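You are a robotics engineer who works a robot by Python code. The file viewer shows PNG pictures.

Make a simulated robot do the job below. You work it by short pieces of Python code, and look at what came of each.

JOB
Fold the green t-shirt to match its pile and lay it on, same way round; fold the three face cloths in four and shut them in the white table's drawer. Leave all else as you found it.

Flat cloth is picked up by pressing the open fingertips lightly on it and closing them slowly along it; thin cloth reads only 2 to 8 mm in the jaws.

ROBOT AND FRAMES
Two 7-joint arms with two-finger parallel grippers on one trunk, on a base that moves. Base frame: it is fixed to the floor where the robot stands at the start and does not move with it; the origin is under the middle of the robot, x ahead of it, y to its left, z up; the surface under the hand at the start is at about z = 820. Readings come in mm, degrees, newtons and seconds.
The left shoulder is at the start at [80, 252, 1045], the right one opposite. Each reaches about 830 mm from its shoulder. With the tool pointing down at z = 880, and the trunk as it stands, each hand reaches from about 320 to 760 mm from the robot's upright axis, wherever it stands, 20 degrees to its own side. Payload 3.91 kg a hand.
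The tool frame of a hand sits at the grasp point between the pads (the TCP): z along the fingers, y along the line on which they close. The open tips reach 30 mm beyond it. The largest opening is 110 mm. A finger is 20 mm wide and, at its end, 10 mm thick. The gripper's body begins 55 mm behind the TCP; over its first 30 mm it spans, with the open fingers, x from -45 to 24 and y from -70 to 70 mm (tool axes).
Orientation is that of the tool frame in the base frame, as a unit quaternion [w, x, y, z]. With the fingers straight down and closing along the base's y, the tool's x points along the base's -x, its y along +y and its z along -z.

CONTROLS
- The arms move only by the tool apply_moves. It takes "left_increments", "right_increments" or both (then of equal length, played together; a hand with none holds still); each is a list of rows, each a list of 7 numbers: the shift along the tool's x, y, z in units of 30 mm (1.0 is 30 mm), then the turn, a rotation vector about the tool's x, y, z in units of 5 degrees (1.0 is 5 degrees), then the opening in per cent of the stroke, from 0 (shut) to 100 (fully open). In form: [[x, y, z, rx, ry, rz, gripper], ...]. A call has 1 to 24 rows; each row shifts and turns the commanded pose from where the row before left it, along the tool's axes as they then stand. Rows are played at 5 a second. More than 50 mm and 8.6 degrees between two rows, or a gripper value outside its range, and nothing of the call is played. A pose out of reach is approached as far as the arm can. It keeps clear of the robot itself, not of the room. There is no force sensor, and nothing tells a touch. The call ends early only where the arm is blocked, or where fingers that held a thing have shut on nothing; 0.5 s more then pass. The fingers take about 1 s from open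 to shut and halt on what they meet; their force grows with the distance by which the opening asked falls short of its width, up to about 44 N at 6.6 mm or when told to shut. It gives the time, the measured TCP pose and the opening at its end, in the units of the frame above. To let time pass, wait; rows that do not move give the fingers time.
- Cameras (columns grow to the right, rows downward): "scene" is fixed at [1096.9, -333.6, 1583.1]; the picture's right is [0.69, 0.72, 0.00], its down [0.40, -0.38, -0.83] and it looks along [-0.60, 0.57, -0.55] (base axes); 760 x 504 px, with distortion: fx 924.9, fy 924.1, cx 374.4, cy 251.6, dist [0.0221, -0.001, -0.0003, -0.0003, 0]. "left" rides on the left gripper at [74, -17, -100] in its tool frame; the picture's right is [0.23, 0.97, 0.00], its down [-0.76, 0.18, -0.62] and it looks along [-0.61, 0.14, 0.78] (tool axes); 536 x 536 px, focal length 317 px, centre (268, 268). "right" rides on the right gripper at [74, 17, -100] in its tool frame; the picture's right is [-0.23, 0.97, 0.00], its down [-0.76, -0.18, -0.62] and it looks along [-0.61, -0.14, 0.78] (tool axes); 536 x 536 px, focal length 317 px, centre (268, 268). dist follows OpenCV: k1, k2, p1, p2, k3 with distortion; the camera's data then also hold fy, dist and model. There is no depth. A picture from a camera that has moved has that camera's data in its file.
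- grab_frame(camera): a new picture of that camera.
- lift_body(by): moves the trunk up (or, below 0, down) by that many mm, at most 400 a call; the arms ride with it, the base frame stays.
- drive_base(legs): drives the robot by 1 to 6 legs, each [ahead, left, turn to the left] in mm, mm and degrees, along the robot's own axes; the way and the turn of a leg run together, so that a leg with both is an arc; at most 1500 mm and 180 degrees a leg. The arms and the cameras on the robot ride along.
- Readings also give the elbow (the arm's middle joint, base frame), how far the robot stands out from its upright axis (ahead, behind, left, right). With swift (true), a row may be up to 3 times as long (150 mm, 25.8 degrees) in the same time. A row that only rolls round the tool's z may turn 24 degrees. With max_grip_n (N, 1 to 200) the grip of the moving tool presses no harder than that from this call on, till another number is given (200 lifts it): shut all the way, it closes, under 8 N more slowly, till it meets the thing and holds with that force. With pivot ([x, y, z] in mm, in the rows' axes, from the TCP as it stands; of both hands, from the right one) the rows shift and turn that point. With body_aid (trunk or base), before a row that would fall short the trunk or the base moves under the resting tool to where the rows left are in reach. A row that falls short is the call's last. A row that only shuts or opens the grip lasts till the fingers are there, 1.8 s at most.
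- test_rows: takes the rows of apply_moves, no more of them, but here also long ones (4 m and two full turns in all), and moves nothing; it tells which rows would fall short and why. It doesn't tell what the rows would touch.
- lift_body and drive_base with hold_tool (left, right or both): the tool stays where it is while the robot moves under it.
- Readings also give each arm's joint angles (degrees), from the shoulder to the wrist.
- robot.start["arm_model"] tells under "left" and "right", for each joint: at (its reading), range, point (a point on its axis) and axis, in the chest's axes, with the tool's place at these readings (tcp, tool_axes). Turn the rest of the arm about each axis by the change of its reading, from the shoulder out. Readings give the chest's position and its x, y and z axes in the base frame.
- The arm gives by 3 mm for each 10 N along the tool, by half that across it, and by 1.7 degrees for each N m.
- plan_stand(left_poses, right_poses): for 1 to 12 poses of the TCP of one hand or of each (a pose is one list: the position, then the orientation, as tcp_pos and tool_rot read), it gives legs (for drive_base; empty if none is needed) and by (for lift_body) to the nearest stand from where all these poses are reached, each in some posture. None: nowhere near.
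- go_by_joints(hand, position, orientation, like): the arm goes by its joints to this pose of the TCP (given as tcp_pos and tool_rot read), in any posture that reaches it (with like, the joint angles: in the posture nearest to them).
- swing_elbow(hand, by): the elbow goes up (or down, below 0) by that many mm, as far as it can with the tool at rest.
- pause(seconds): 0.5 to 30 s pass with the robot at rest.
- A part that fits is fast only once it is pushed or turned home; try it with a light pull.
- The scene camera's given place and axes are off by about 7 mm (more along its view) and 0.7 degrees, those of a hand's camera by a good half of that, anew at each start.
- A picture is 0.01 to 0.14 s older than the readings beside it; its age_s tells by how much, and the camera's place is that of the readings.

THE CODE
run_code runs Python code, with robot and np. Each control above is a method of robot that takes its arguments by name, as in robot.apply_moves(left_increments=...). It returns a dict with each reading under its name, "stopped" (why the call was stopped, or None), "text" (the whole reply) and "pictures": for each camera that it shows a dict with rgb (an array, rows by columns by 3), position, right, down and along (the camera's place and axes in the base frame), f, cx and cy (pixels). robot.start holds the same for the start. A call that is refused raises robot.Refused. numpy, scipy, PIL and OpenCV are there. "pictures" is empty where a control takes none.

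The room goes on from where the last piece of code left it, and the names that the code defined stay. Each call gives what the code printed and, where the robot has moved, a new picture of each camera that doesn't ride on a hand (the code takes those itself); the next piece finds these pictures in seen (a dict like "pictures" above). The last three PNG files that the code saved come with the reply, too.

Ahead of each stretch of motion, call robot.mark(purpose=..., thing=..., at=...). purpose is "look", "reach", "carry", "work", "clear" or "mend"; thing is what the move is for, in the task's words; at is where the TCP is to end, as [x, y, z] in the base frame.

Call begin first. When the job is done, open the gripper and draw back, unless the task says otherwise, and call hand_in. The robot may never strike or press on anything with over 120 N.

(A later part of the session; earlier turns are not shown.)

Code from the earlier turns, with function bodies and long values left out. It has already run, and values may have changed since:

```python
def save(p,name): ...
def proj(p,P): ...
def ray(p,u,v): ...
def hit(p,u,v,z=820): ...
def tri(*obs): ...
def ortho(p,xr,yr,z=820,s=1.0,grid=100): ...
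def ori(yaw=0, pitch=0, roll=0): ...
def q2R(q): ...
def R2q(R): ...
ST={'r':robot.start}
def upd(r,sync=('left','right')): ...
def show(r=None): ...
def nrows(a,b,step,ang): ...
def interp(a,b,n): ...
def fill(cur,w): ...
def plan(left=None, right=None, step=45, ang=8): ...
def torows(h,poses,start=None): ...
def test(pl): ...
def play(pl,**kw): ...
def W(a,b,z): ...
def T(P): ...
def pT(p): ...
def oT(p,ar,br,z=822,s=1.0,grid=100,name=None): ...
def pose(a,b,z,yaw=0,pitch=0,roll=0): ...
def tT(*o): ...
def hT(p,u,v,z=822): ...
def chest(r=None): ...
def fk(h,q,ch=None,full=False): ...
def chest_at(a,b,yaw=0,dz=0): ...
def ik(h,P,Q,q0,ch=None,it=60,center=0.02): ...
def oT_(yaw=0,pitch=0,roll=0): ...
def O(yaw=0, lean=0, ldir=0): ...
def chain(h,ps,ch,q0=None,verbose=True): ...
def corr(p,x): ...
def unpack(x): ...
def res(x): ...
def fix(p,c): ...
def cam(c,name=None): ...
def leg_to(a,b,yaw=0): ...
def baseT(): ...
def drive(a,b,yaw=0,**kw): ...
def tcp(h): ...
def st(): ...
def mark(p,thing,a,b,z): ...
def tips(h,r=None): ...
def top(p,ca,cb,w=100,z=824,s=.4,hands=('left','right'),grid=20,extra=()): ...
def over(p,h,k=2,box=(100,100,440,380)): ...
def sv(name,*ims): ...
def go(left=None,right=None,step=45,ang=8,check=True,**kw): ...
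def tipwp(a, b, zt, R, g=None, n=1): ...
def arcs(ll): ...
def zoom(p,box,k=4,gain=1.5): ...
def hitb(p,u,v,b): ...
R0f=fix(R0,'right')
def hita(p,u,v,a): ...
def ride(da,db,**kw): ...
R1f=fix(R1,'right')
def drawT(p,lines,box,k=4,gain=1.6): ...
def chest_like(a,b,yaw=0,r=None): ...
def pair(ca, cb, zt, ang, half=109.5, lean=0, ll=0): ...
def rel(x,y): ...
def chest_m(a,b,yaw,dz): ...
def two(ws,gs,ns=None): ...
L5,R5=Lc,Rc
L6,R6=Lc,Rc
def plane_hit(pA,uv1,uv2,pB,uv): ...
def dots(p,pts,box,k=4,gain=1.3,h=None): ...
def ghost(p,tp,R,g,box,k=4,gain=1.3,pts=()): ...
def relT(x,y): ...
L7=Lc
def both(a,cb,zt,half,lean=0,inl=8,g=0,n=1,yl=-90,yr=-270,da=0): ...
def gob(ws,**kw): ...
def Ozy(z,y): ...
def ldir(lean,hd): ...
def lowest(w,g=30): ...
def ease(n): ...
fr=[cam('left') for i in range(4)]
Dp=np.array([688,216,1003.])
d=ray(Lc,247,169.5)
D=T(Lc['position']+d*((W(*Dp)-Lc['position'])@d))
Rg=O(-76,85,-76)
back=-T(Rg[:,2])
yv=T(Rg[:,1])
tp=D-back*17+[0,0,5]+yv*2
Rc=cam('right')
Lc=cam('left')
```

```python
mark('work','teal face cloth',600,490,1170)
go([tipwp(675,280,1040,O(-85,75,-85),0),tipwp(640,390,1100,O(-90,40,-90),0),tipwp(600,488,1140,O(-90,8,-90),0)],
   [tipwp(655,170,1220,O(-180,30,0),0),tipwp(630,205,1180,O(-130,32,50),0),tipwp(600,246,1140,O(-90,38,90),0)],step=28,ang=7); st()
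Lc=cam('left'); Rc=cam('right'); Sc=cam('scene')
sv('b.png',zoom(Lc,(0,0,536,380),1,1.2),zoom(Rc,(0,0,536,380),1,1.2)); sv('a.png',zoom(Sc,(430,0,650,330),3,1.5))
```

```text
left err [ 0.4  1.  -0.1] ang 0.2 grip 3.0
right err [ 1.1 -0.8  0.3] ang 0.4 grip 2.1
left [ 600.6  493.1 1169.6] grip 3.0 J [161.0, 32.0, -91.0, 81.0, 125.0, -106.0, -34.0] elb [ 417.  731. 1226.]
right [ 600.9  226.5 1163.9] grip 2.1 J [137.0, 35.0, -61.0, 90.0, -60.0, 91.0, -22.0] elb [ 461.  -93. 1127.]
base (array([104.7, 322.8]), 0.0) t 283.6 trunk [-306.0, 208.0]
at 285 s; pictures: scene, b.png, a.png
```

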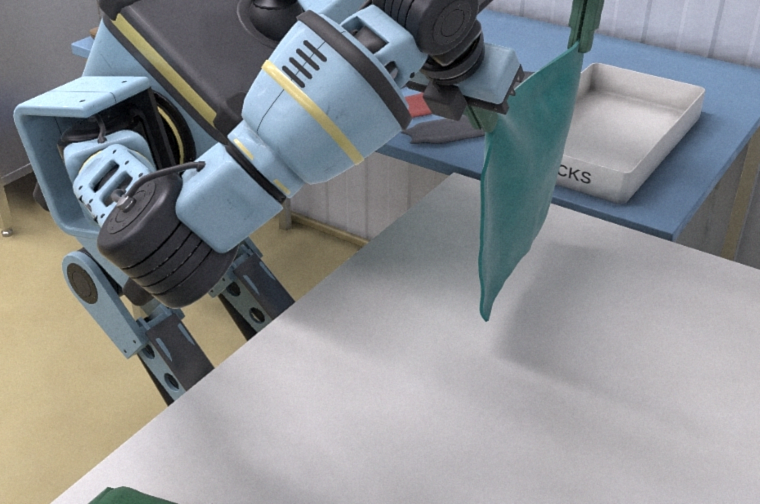

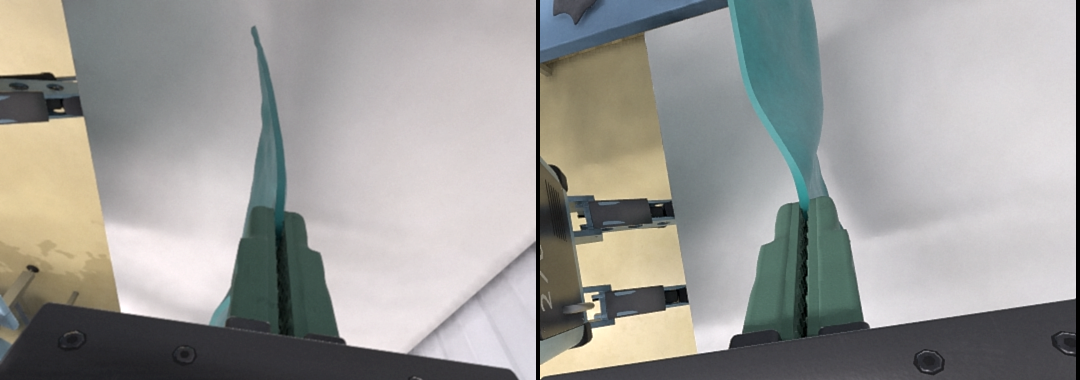

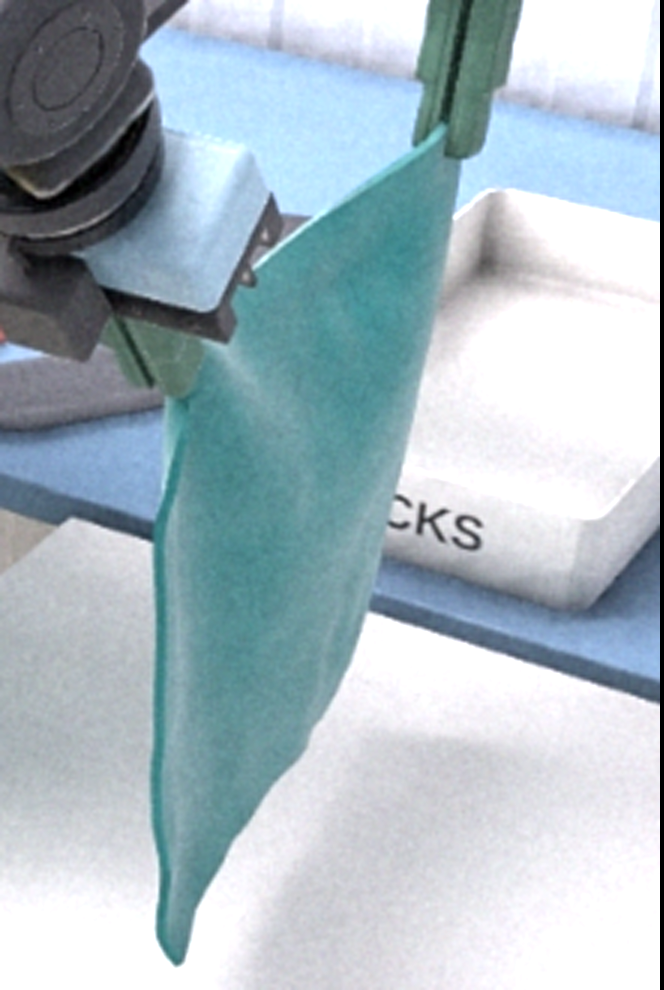

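```python
def both(a,cb,zt,half,lean=0,il=8,ir=38,g=0,n=1,yl=-90,yr=-90,da=0):
    RL=O(0,lean,0)@O(0).T@O(yl,il,-90); RR=O(0,lean,0)@O(0).T@O(yr,ir,90)
    return tipwp(a+da,cb+half,zt,RL,g,n),tipwp(a-da,cb-half,zt,RR,g,n)
CB=367;HF=124
gob([both(530,CB,1120,HF),both(515,CB,1098,HF,n=2),both(560,CB,1072,HF,n=3),both(625,CB,1030,HF),both(765,CB,905,HF)],step=30); st()
Lc=cam('left'); Rc=cam('right'); Sc=cam('scene')
sv('b.png',zoom(Lc,(0,0,536,380),1,1.2),zoom(Rc,(0,0,536,380),1,1.2))
sv('a.png',top(Sc,640,370,w=200,s=.7,z=825,grid=50,hands=()),top(Lc,640,370,w=200,s=.7,z=825,grid=50,hands=()),top(Rc,640,370,w=200,s=.7,z=825,grid=50,hands=()))
```

```text
left err [ 0.   0.6 -1. ] ang 0.3 grip 3.0
right err [ 1.1 -0.1  0.1] ang 0.1 grip 2.1
left [765.2 495.8 933.7] grip 3.0 J [133.0, 22.0, -94.0, 57.0, 104.0, -90.0, -54.0] elb [ 499.  674. 1094.]
right [766.  224.2 928.7] grip 2.1 J [118.0, 24.0, -71.0, 60.0, -72.0, 80.0, -56.0] elb [ 498.  -36. 1023.]
base (array([104.8, 322.8]), 0.0) t 290.1 trunk [-306.0, 208.0]
at 290 s; pictures: scene, b.png, a.png
```

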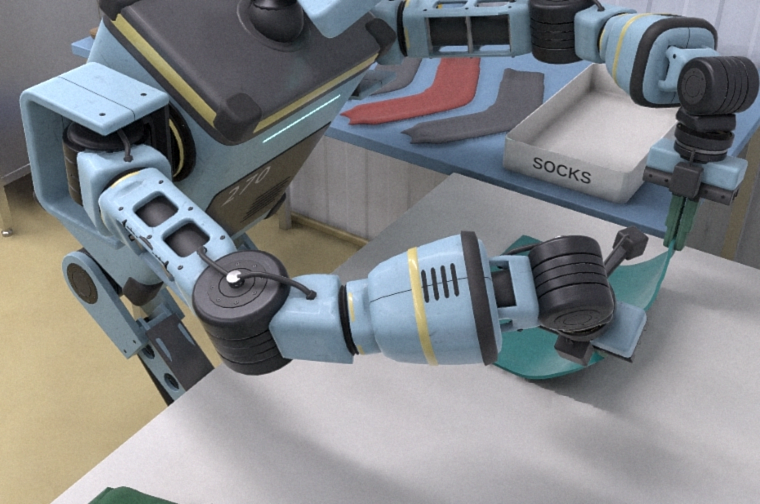

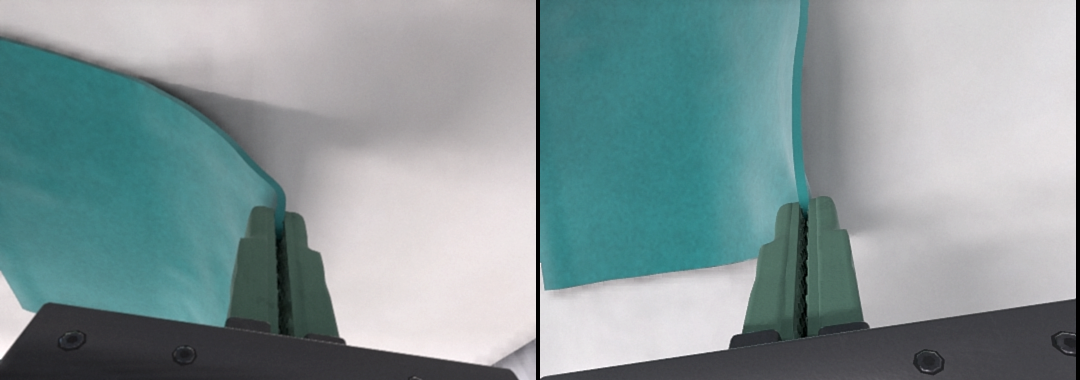

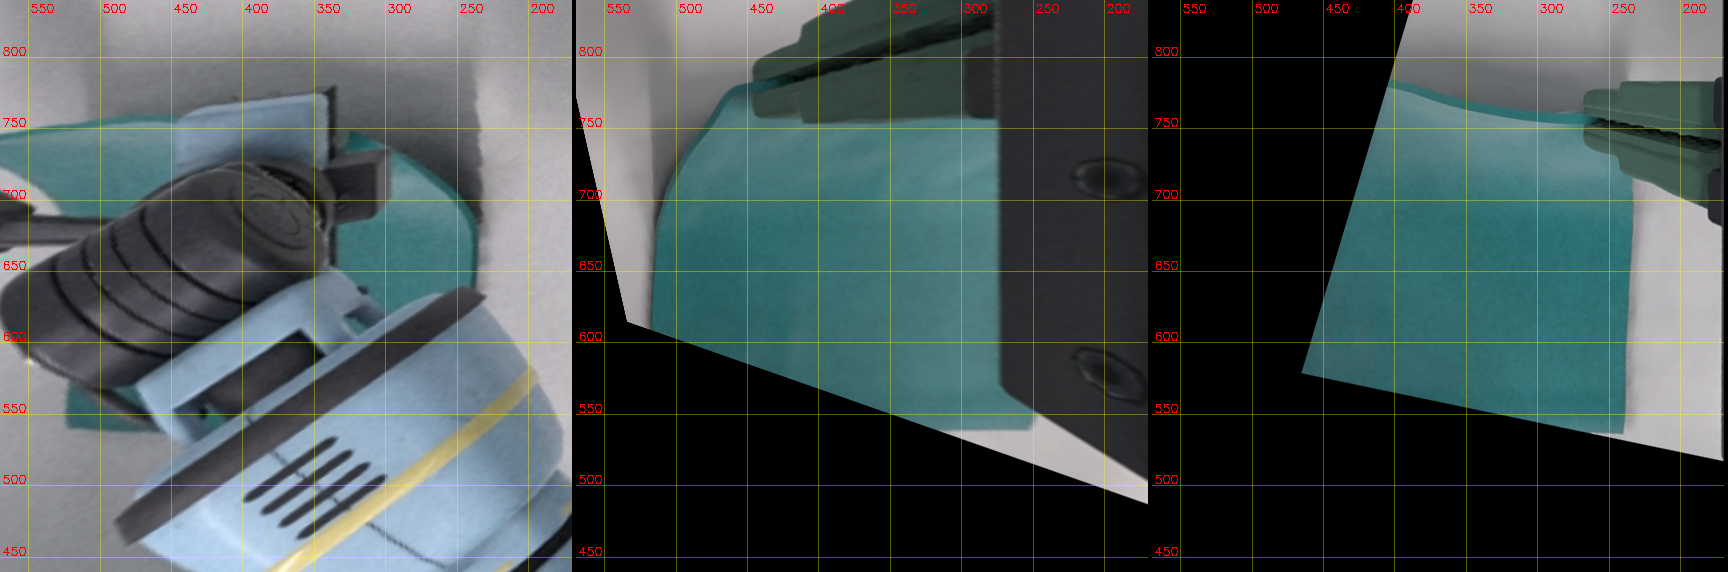

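```python
CB=374
ws=[both(725,CB-5,935,HF,4),both(675,CB-3,945,HF,11),both(620,CB,925,HF,19),both(575,CB,885,HF,25),both(553,CB,845,HF,28,n=3,da=2)]
print(lowest(ws[-1][0],3),lowest(ws[-1][1],3)); chain('right',[ws[-1][1][:2]],chest()); chain('left',[ws[-1][0][:2]],chest())
gob(ws,step=30); st()
Lc=cam('left'); Rc=cam('right'); Sc=cam('scene')
sv('b.png',zoom(Lc,(100,50,436,340),2,1.3),zoom(Rc,(100,50,436,340),2,1.3))
sv('a.png',top(Lc,600,470,w=100,z=827),top(Rc,600,270,w=100,z=827))
```

```text
(np.float64(838.4), np.float64(883.5)) (np.float64(834.2), np.float64(858.2))
right [540. 232. 866.] [ 102.   55.  -77.  137. -120.   53.  -14.] 0.0 0.0 elb [ 387. -182.  973.]
left [541. 502. 871.] [124.  55. -92. 140.  61. -79.  -3.] 0.0 0.0 elb [ 399.  832. 1045.]
left err [ 0.9  0.6 -0.3] ang 0.3 grip 3.0
right err [-0.1 -0.3  0.2] ang 0.1 grip 2.1
left [542.1 502.6 870.9] grip 3.0 J [132.0, 54.0, -101.0, 140.0, 62.0, -74.0, -1.0] elb [ 399.  831. 1072.]
right [539.7 231.3 866.1] grip 2.1 J [102.0, 55.0, -77.0, 137.0, -120.0, 53.0, -15.0] elb [ 386. -182.  973.]
base (array([104.8, 322.8]), 0.0) t 293.4 trunk [-306.0, 208.0]
at 293 s; pictures: scene, b.png, a.png
```

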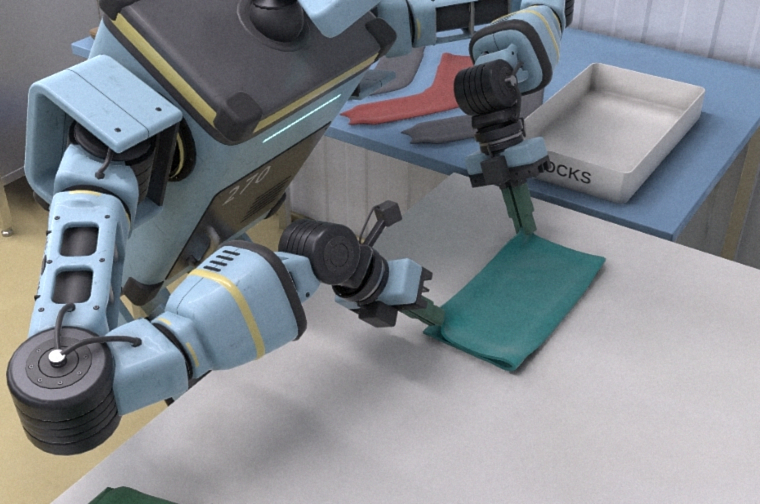

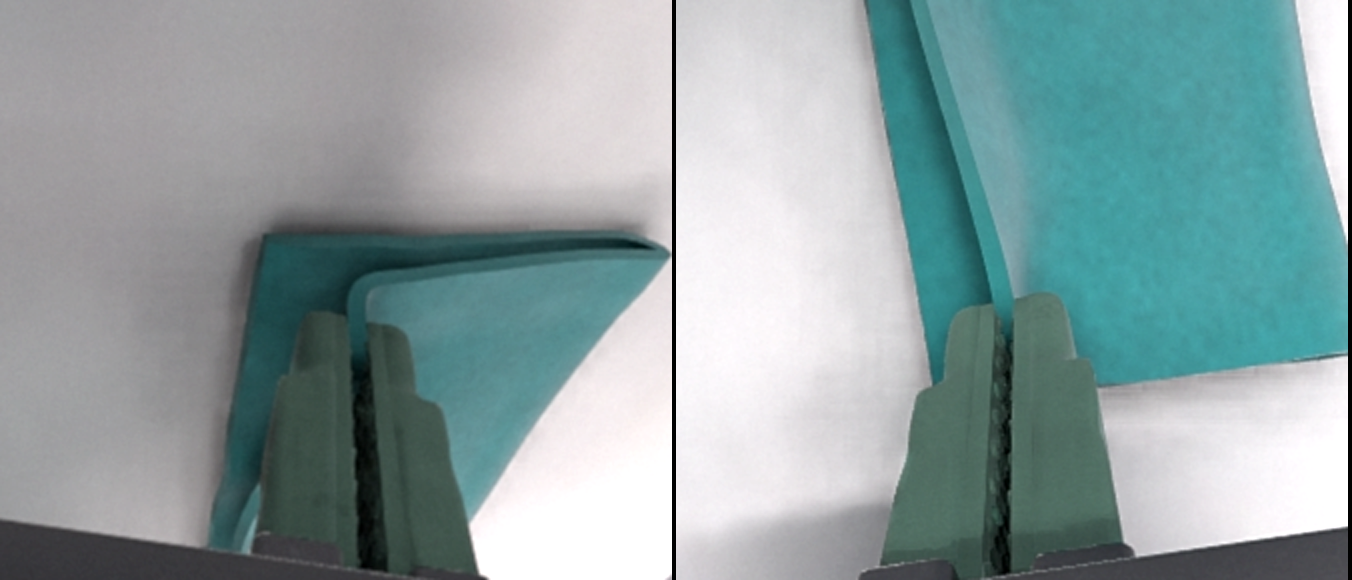

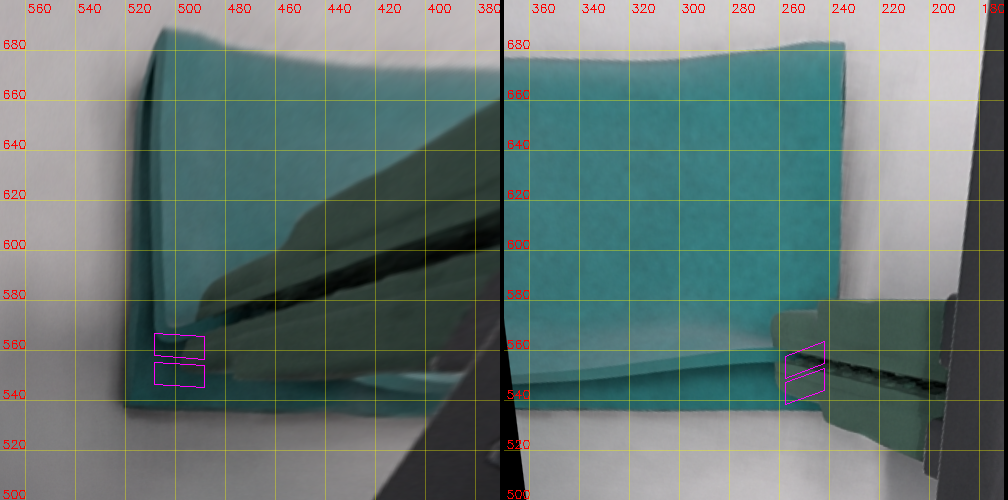

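```python
mark('clear','teal face cloth',560,480,940)
ws=[both(551,CB,847,HF,27,g=14,n=3,da=2),both(540,CB,862,HF+4,23,g=20,n=2,da=2),both(560,CB-10,915,HF+10,10,4,20,g=45,n=2)]
gob(ws,step=30); st()
Lc=cam('left'); Rc=cam('right'); Sc=cam('scene')
sv('a.png',top(Sc,610,380,w=170,s=.5,z=829,grid=50,hands=()),zoom(Sc,(400,220,620,390),3,1.5))
```

```text
left err [ 0.2  0.7 -0.4] ang 0.4 grip 48.9
right err [0.9 0.5 0.6] ang 0.3 grip 49.2
left [555.1 500.8 944.1] grip 48.9 J [142.0, 47.0, -94.0, 123.0, 97.0, -85.0, -15.0] elb [ 418.  804. 1119.]
right [556.1 220.1 943.4] grip 49.2 J [122.0, 44.0, -74.0, 123.0, -88.0, 81.0, -12.0] elb [ 445. -135. 1046.]
base (array([104.7, 322.8]), 0.0) t 295.5 trunk [-306.0, 208.0]
at 295 s; pictures: scene, a.png
```

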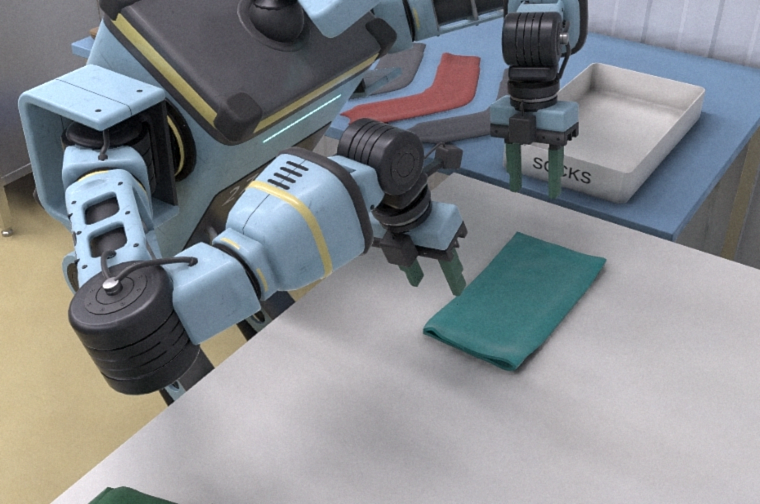

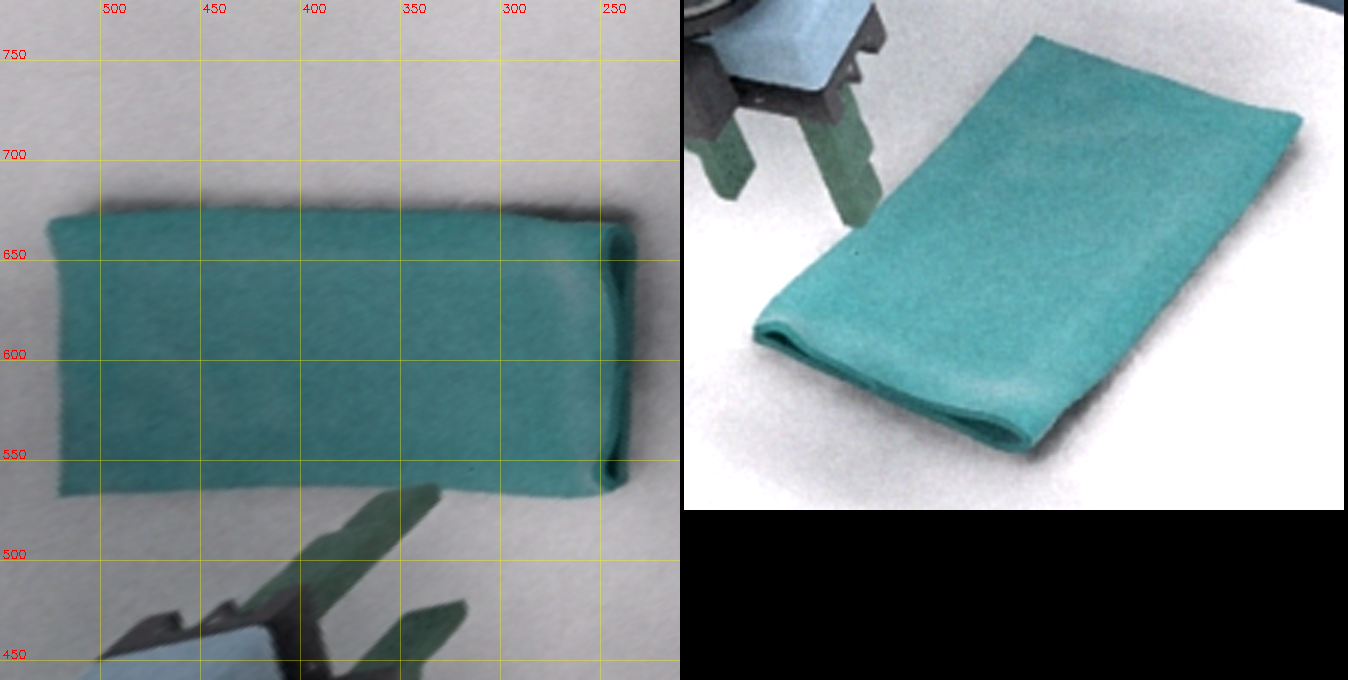

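```python
mark('reach','teal face cloth',605,378,855)
go(left=[tipwp(603,400,900,O(-20),55),tipwp(605,378,850,O(0),55,2)],right=[tipwp(520,120,960,O(-70,15,45),45),tipwp(500,80,980,O(-50,15,20),45)])
Lc=cam('left'); sv('a.png',top(Lc,605,378,w=160,s=.5,z=828,grid=50))
```

```text
left err [ 0.2  0.6 -0.6] ang 0.3 grip 59.1
right err [ 0.9 -0.2  0.5] ang 0.3 grip 49.2
at 298 s; pictures: scene, a.png
```

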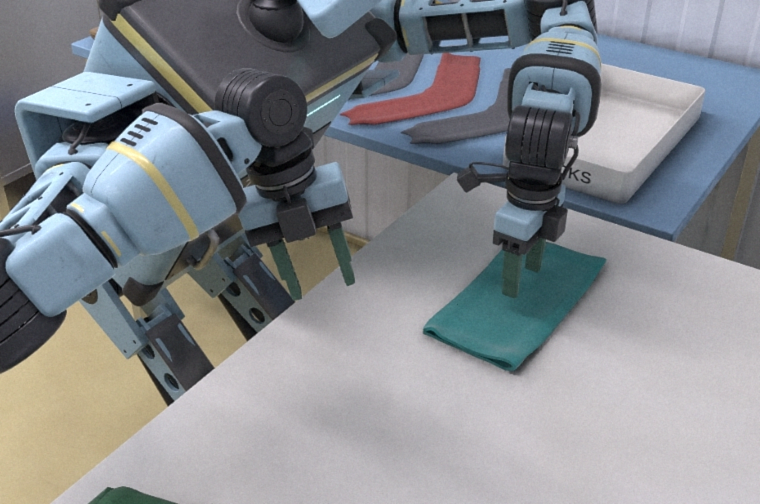

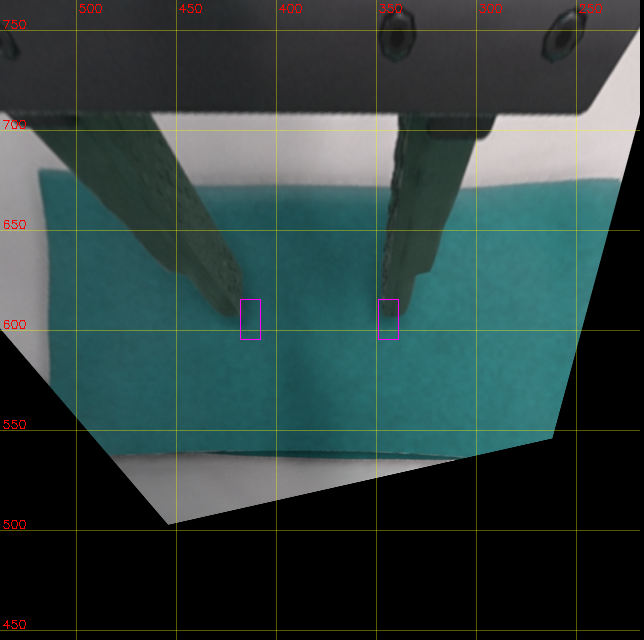

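```python
mark('work','teal face cloth',604,374,1030)
go(left=[tipwp(604,373.5,824.5,O(0),55,3)])
go(left=[(None,None,0,10),(None,None,0,1),tipwp(604,374,900,O(0),0,4)])
print(ST['r']['left_grip_width'])
Lc=cam('left'); Sc=cam('scene'); sv('a.png',zoom(Lc,(60,0,436,340),2,1.4),zoom(Sc,(400,200,620,390),4,1.5))
```

```text
left err [0.1 0.9 2. ] ang 0.4 grip 58.8
left err [ 0.4  0.9 -0.2] ang 0.4 grip 8.7
8.7
at 304 s; pictures: scene, a.png
```

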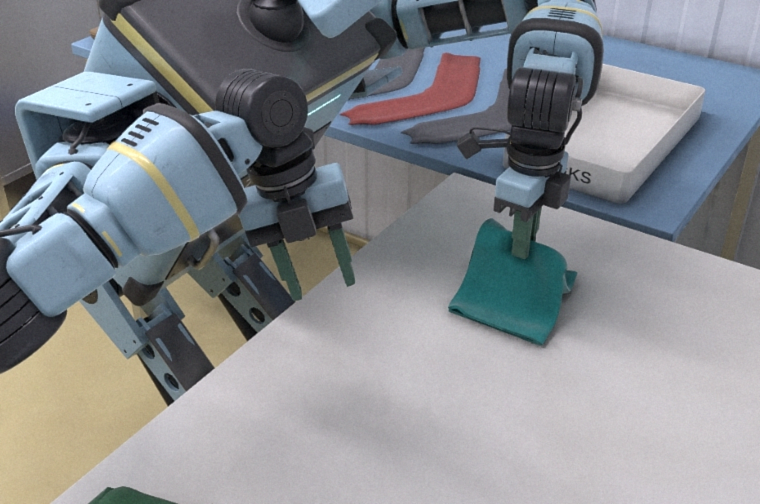

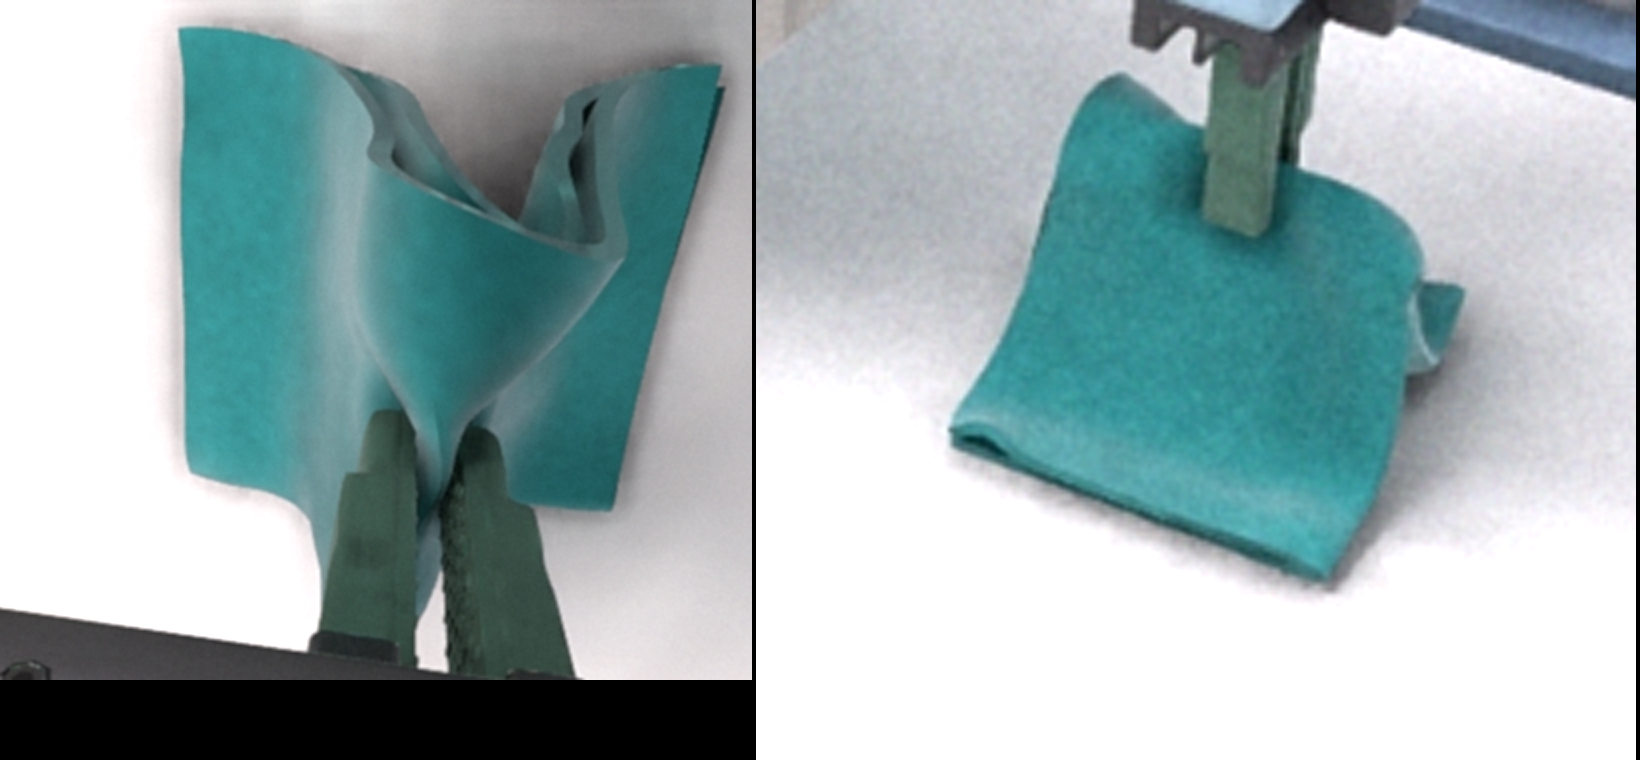

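```python
go(left=[tipwp(580,420,1030,O(0),0)],step=30)
Lc=cam('left'); Sc=cam('scene'); sv('a.png',zoom(Lc,(60,0,436,340),2,1.4),zoom(Sc,(420,90,640,300),4,1.5))
```

```text
left err [ 0.5  0.2 -0.2] ang 0.5 grip 8.7
at 307 s; pictures: scene, a.png
```

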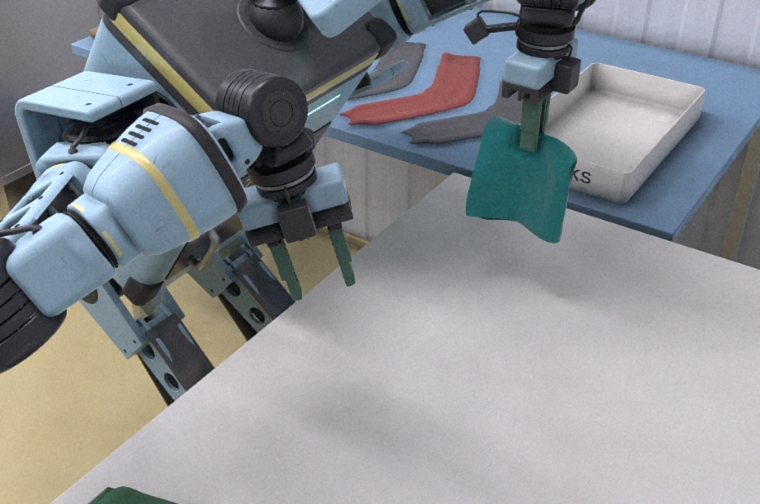

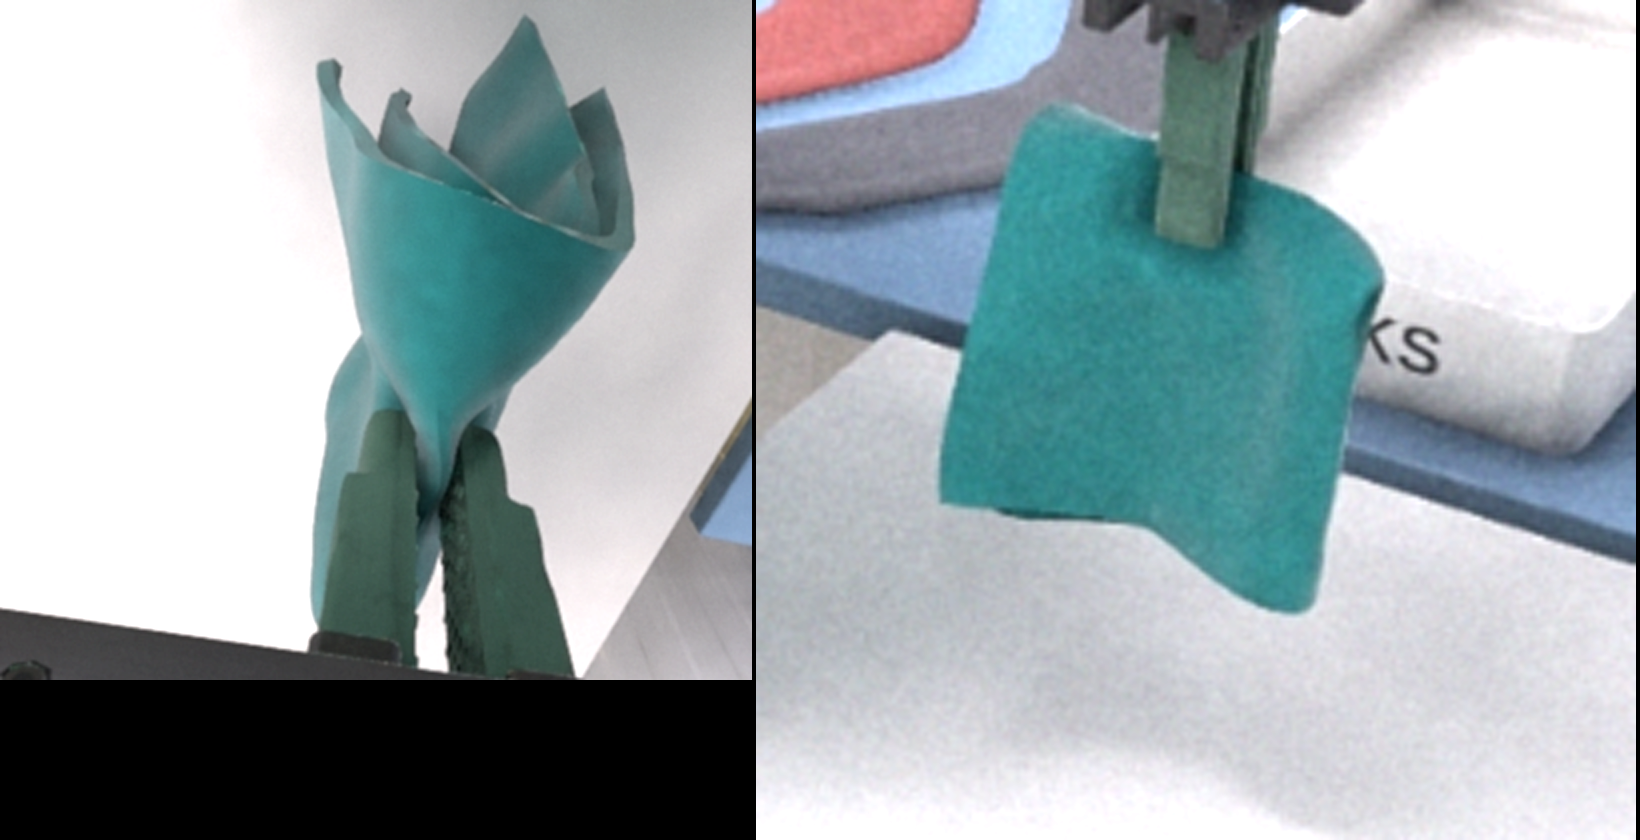

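```python
print('foot',hT(R5,448,287,0),'feet of robot',hT(R5,252,372,0))
print('blue crate',hT(R6,40,190,200),hT(R6,122,255,200))
print('green crate',hT(L7,65,80,0),hT(L7,200,176,300),hT(L7,62,128,300))
sv('a.png',R5['rgb'][:380],L7['rgb'][:380],L5['rgb'][:380])
```

```text
foot [ -562.3 -1118.5     0. ] feet of robot [-1054.1   -81.5     0. ]
blue crate [  455.4 -1351.4   200. ] [  761.6 -1391.    200. ]
green crate [-1287.7 -2369.5     0. ] [ -591.3 -3656.7   300. ] [-1439.6 -2579.    300. ]
at 307 s; pictures: a.png
```

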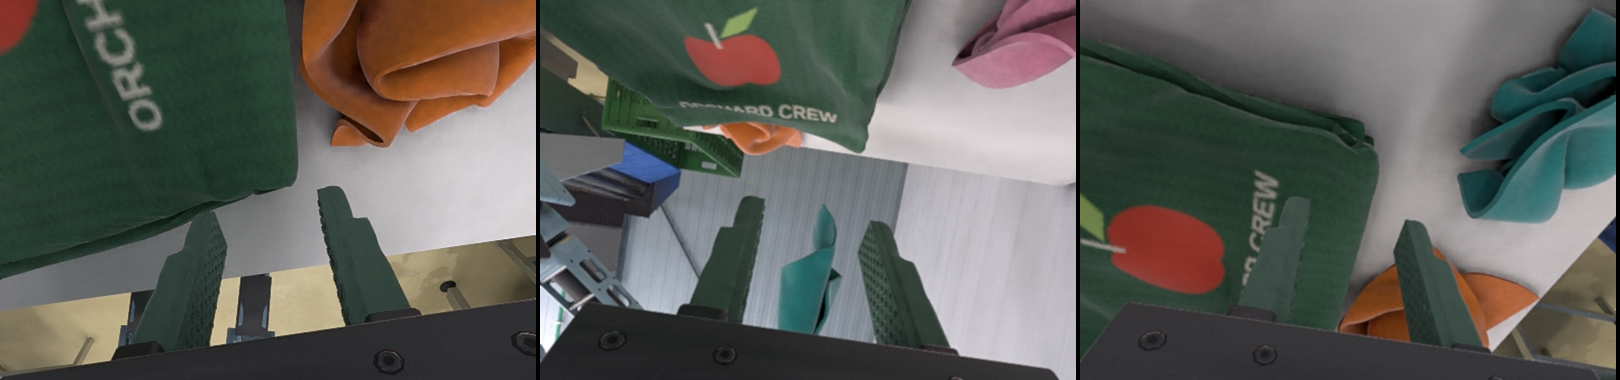

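```python
mark('reach','drawer',315,-470,760)
drive(-90,-300,0); st()
Lc=cam('left'); Rc=cam('right'); R10=Rc;L10=Lc
sv('b.png',zoom(Lc,(0,0,536,380),1,1.2),zoom(Rc,(0,0,536,380),2,1.2))
```

```text
drive stopped None base (array([ -92.8, -286.8]), -0.5)
left [ 385.4 -198.4 1059.6] grip 8.7 J [153.0, 26.0, -93.0, 96.0, 118.0, -97.0, 71.0] elb [ 262.   78. 1199.]
right [ 296.  -540.5 1008.9] grip 49.2 J [131.0, 64.0, -66.0, 135.0, -77.0, 100.0, -57.0] elb [ 153. -828. 1080.]
base (array([ -92.8, -286.8]), -0.5) t 313.6 trunk [-306.0, 208.0]
at 315 s; pictures: scene, b.png
```

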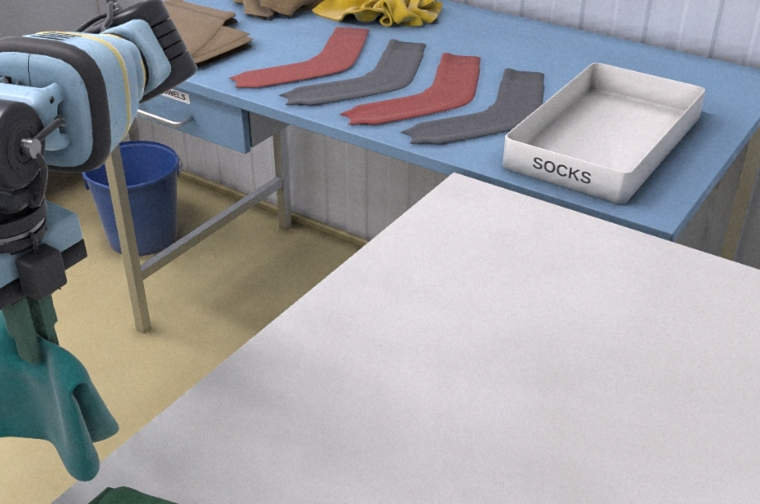

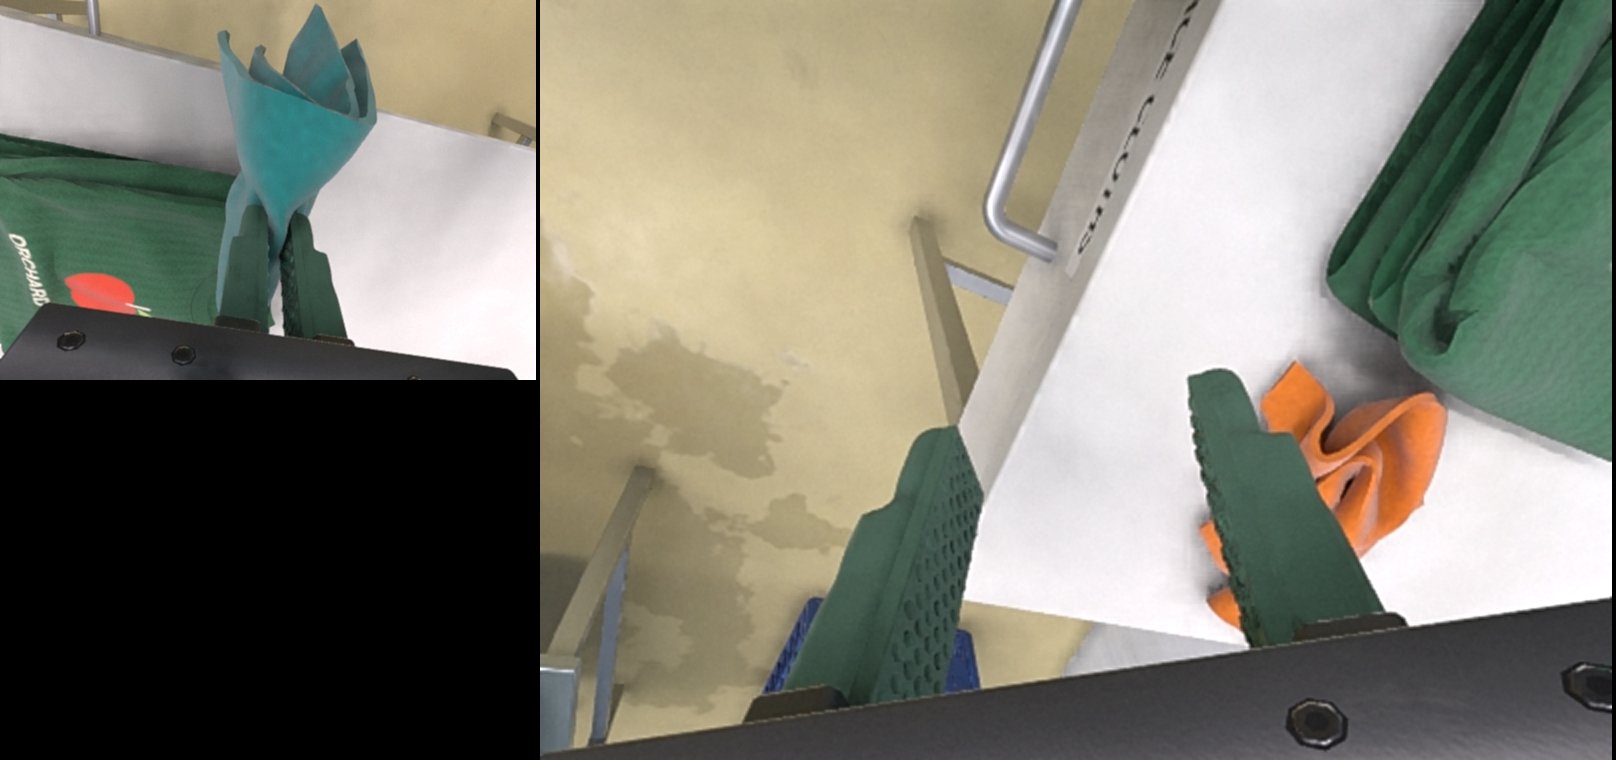

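```python
print('left root',tT((R0f,34.5,222),(L10,95,34)))
print('bar',[plane_hit(R10,(263,0),(228,100),R0f,uv) for uv in[(0,205),(4,202)]])
for z in(720,735,750,765): print(z,'bar',hT(R10,263,0,z),hT(R10,228,100,z),'root',hT(R10,256,126.5,z))
print('front bottom',[hita(R10,298,0,a) for a in(355,360,365)],[hita(R10,210,211,a) for a in(355,360,365)])
print('table edge',hT(R10,342,0,821),hT(R10,213,300,821))
print('orange',hT(R10,378,181,824),tT((R10,378,181),(R5,331,145.3),(R1f,141,88)))
sv('a.png',zoom(R0f,(0,150,150,260),6,1.3),zoom(L10,(0,0,240,110),4,1.2))
```

```text
left root (array([ 362.1, -397.9,  727.6]), array([2.8, 2.8]))
bar [array([ 319. , -389.5,  753.1]), array([ 318.4, -379. ,  755.2])]
720 bar [ 327.2 -441.6  720. ] [ 328.4 -534.1  720. ] root [ 369.  -547.2  720. ]
735 bar [ 323.8 -443.3  735. ] [ 324.9 -532.1  735. ] root [ 364.  -544.6  735. ]
750 bar [ 320.4 -444.9  750. ] [ 321.4 -530.1  750. ] root [ 358.9 -542.1  750. ]
765 bar [ 316.9 -446.6  765. ] [ 317.9 -528.1  765. ] root [ 353.8 -539.6  765. ]
front bottom [array([ 355., -428.,  731.]), array([ 360., -425.,  715.]), array([ 365., -423.,  699.])] [array([ 355., -667.,  723.]), array([ 360., -675.,  707.]), array([ 365., -683.,  690.])]
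table edge [ 357.5 -426.2  821. ] [ 370.4 -734.3  821. ]
orange [ 480.9 -529.3  824. ] (array([ 476.6, -528.9,  824.8]), array([2.7, 4. , 5. ]))
at 315 s; pictures: a.png
```

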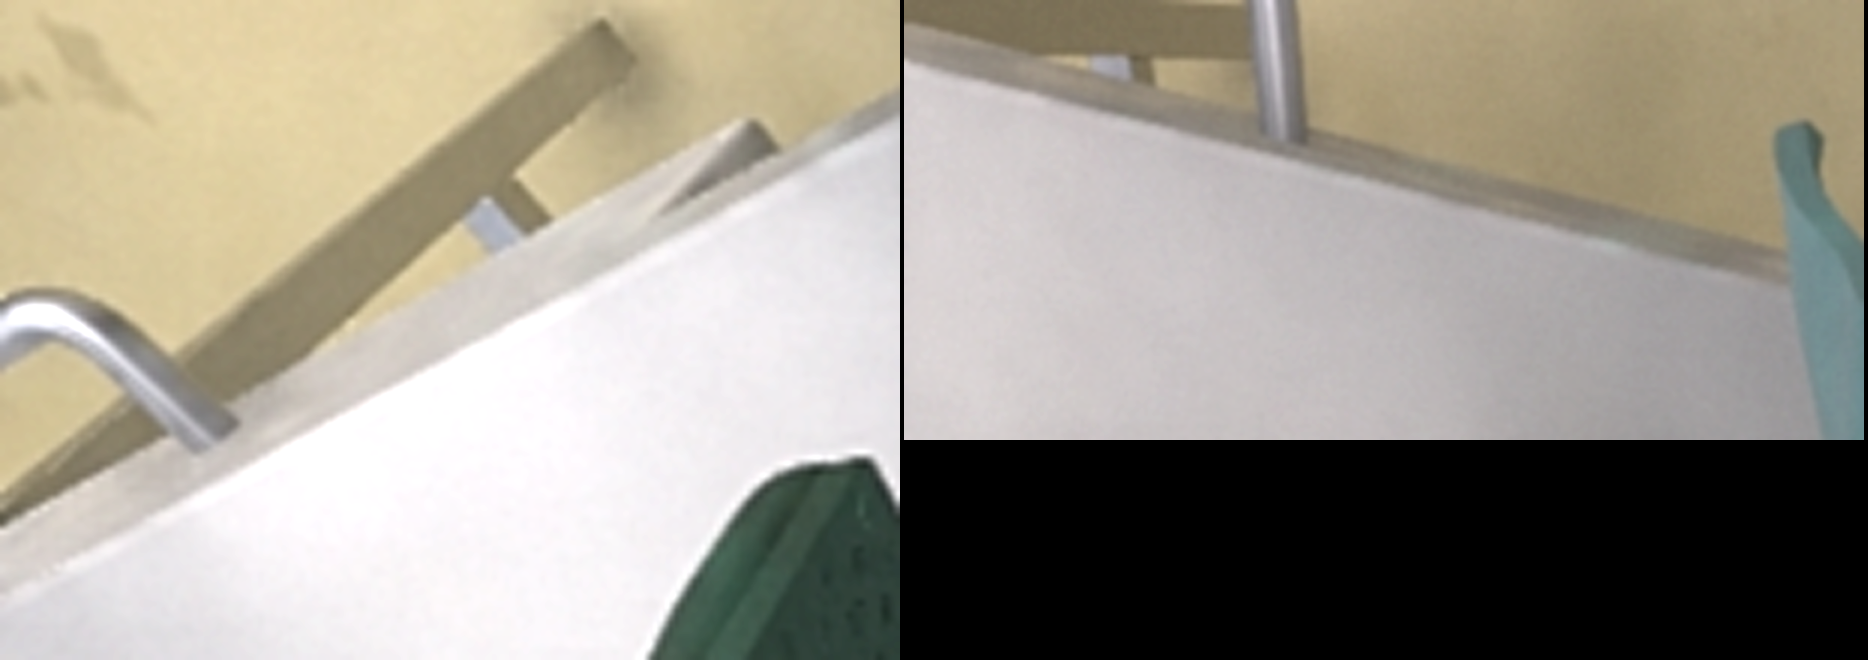

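```python
Rg=O(-90,38,0); zg=T(Rg[:,2]); bar=np.array([322,-467,740.])
go(right=[tipwp(320,-490,900,O(-75,22,5),36),tipwp(*(bar-zg*40),Rg,32)]); st()
Rc=cam('right'); sv('a.png',ghost(Rc,bar+zg*15,Rg,35,(0,0,536,380),2,1.3,pts=[(322,b,740) for b in(-400,-440,-467,-500,-535)]))
```

```text
8 rows; right hand would fall short: row 5, 6, 7, 8 (row 5: joint 4 at its end (1 is at the shoulder); short by 26.0 mm and 4.0 degrees; the last pose is in reach with the trunk moved by 100.0 mm; with body_aid the robot looks for a place from which the rows are in reach)
Traceback (most recent call last):
  File "code119", line 3, in <module>
    go(right=[tipwp(320,-490,900,O(-75,22,5),36),tipwp(*(bar-zg*40),Rg,32)]); st()
    ~~^^^^^^^^^^^^^^^^^^^^^^^^^^^^^^^^^^^^^^^^^^^^^^^^^^^^^^^^^^^^^^^^^^^^^^
  File "code15", line 12, in go
    print(len(list(pl.values())[0]),'rows;',t['text']); raise RuntimeError('not in reach')
                                                        ^^^^^^^^^^^^^^^^^^^^^^^^^^^^^^^^^^
RuntimeError: not in reach
at 315 s; pictures: scene
```

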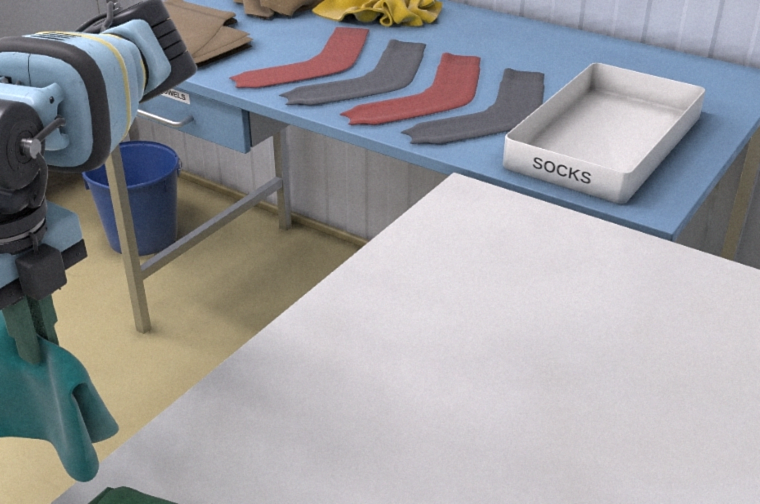

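```python
st()
S=cam('scene');L=cam('left');Rr=cam('right')
sv('a',S['rgb']);sv('b',L['rgb'],Rr['rgb'])
import inspect
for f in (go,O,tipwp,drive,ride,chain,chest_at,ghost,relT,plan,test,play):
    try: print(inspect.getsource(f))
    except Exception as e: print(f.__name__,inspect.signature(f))
```

```text
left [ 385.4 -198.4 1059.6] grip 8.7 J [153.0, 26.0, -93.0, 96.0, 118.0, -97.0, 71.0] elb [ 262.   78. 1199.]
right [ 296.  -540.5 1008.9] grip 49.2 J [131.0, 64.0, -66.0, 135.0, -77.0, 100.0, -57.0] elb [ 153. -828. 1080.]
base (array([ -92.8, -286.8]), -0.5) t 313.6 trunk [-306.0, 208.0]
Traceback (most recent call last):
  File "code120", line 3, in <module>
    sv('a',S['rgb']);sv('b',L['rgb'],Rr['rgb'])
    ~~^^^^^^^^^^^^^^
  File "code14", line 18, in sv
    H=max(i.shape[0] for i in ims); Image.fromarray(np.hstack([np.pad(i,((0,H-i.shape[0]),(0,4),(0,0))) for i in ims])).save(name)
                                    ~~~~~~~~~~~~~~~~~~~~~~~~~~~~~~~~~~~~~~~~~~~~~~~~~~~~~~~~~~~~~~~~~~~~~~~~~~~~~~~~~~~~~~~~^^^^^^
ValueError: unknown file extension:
at 315 s; pictures: none, as the robot has not moved
```

```python
sv('a.png',S['rgb']);sv('b.png',L['rgb'],Rr['rgb'])
```

```text
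at 315 s; pictures: a.png, b.png
```

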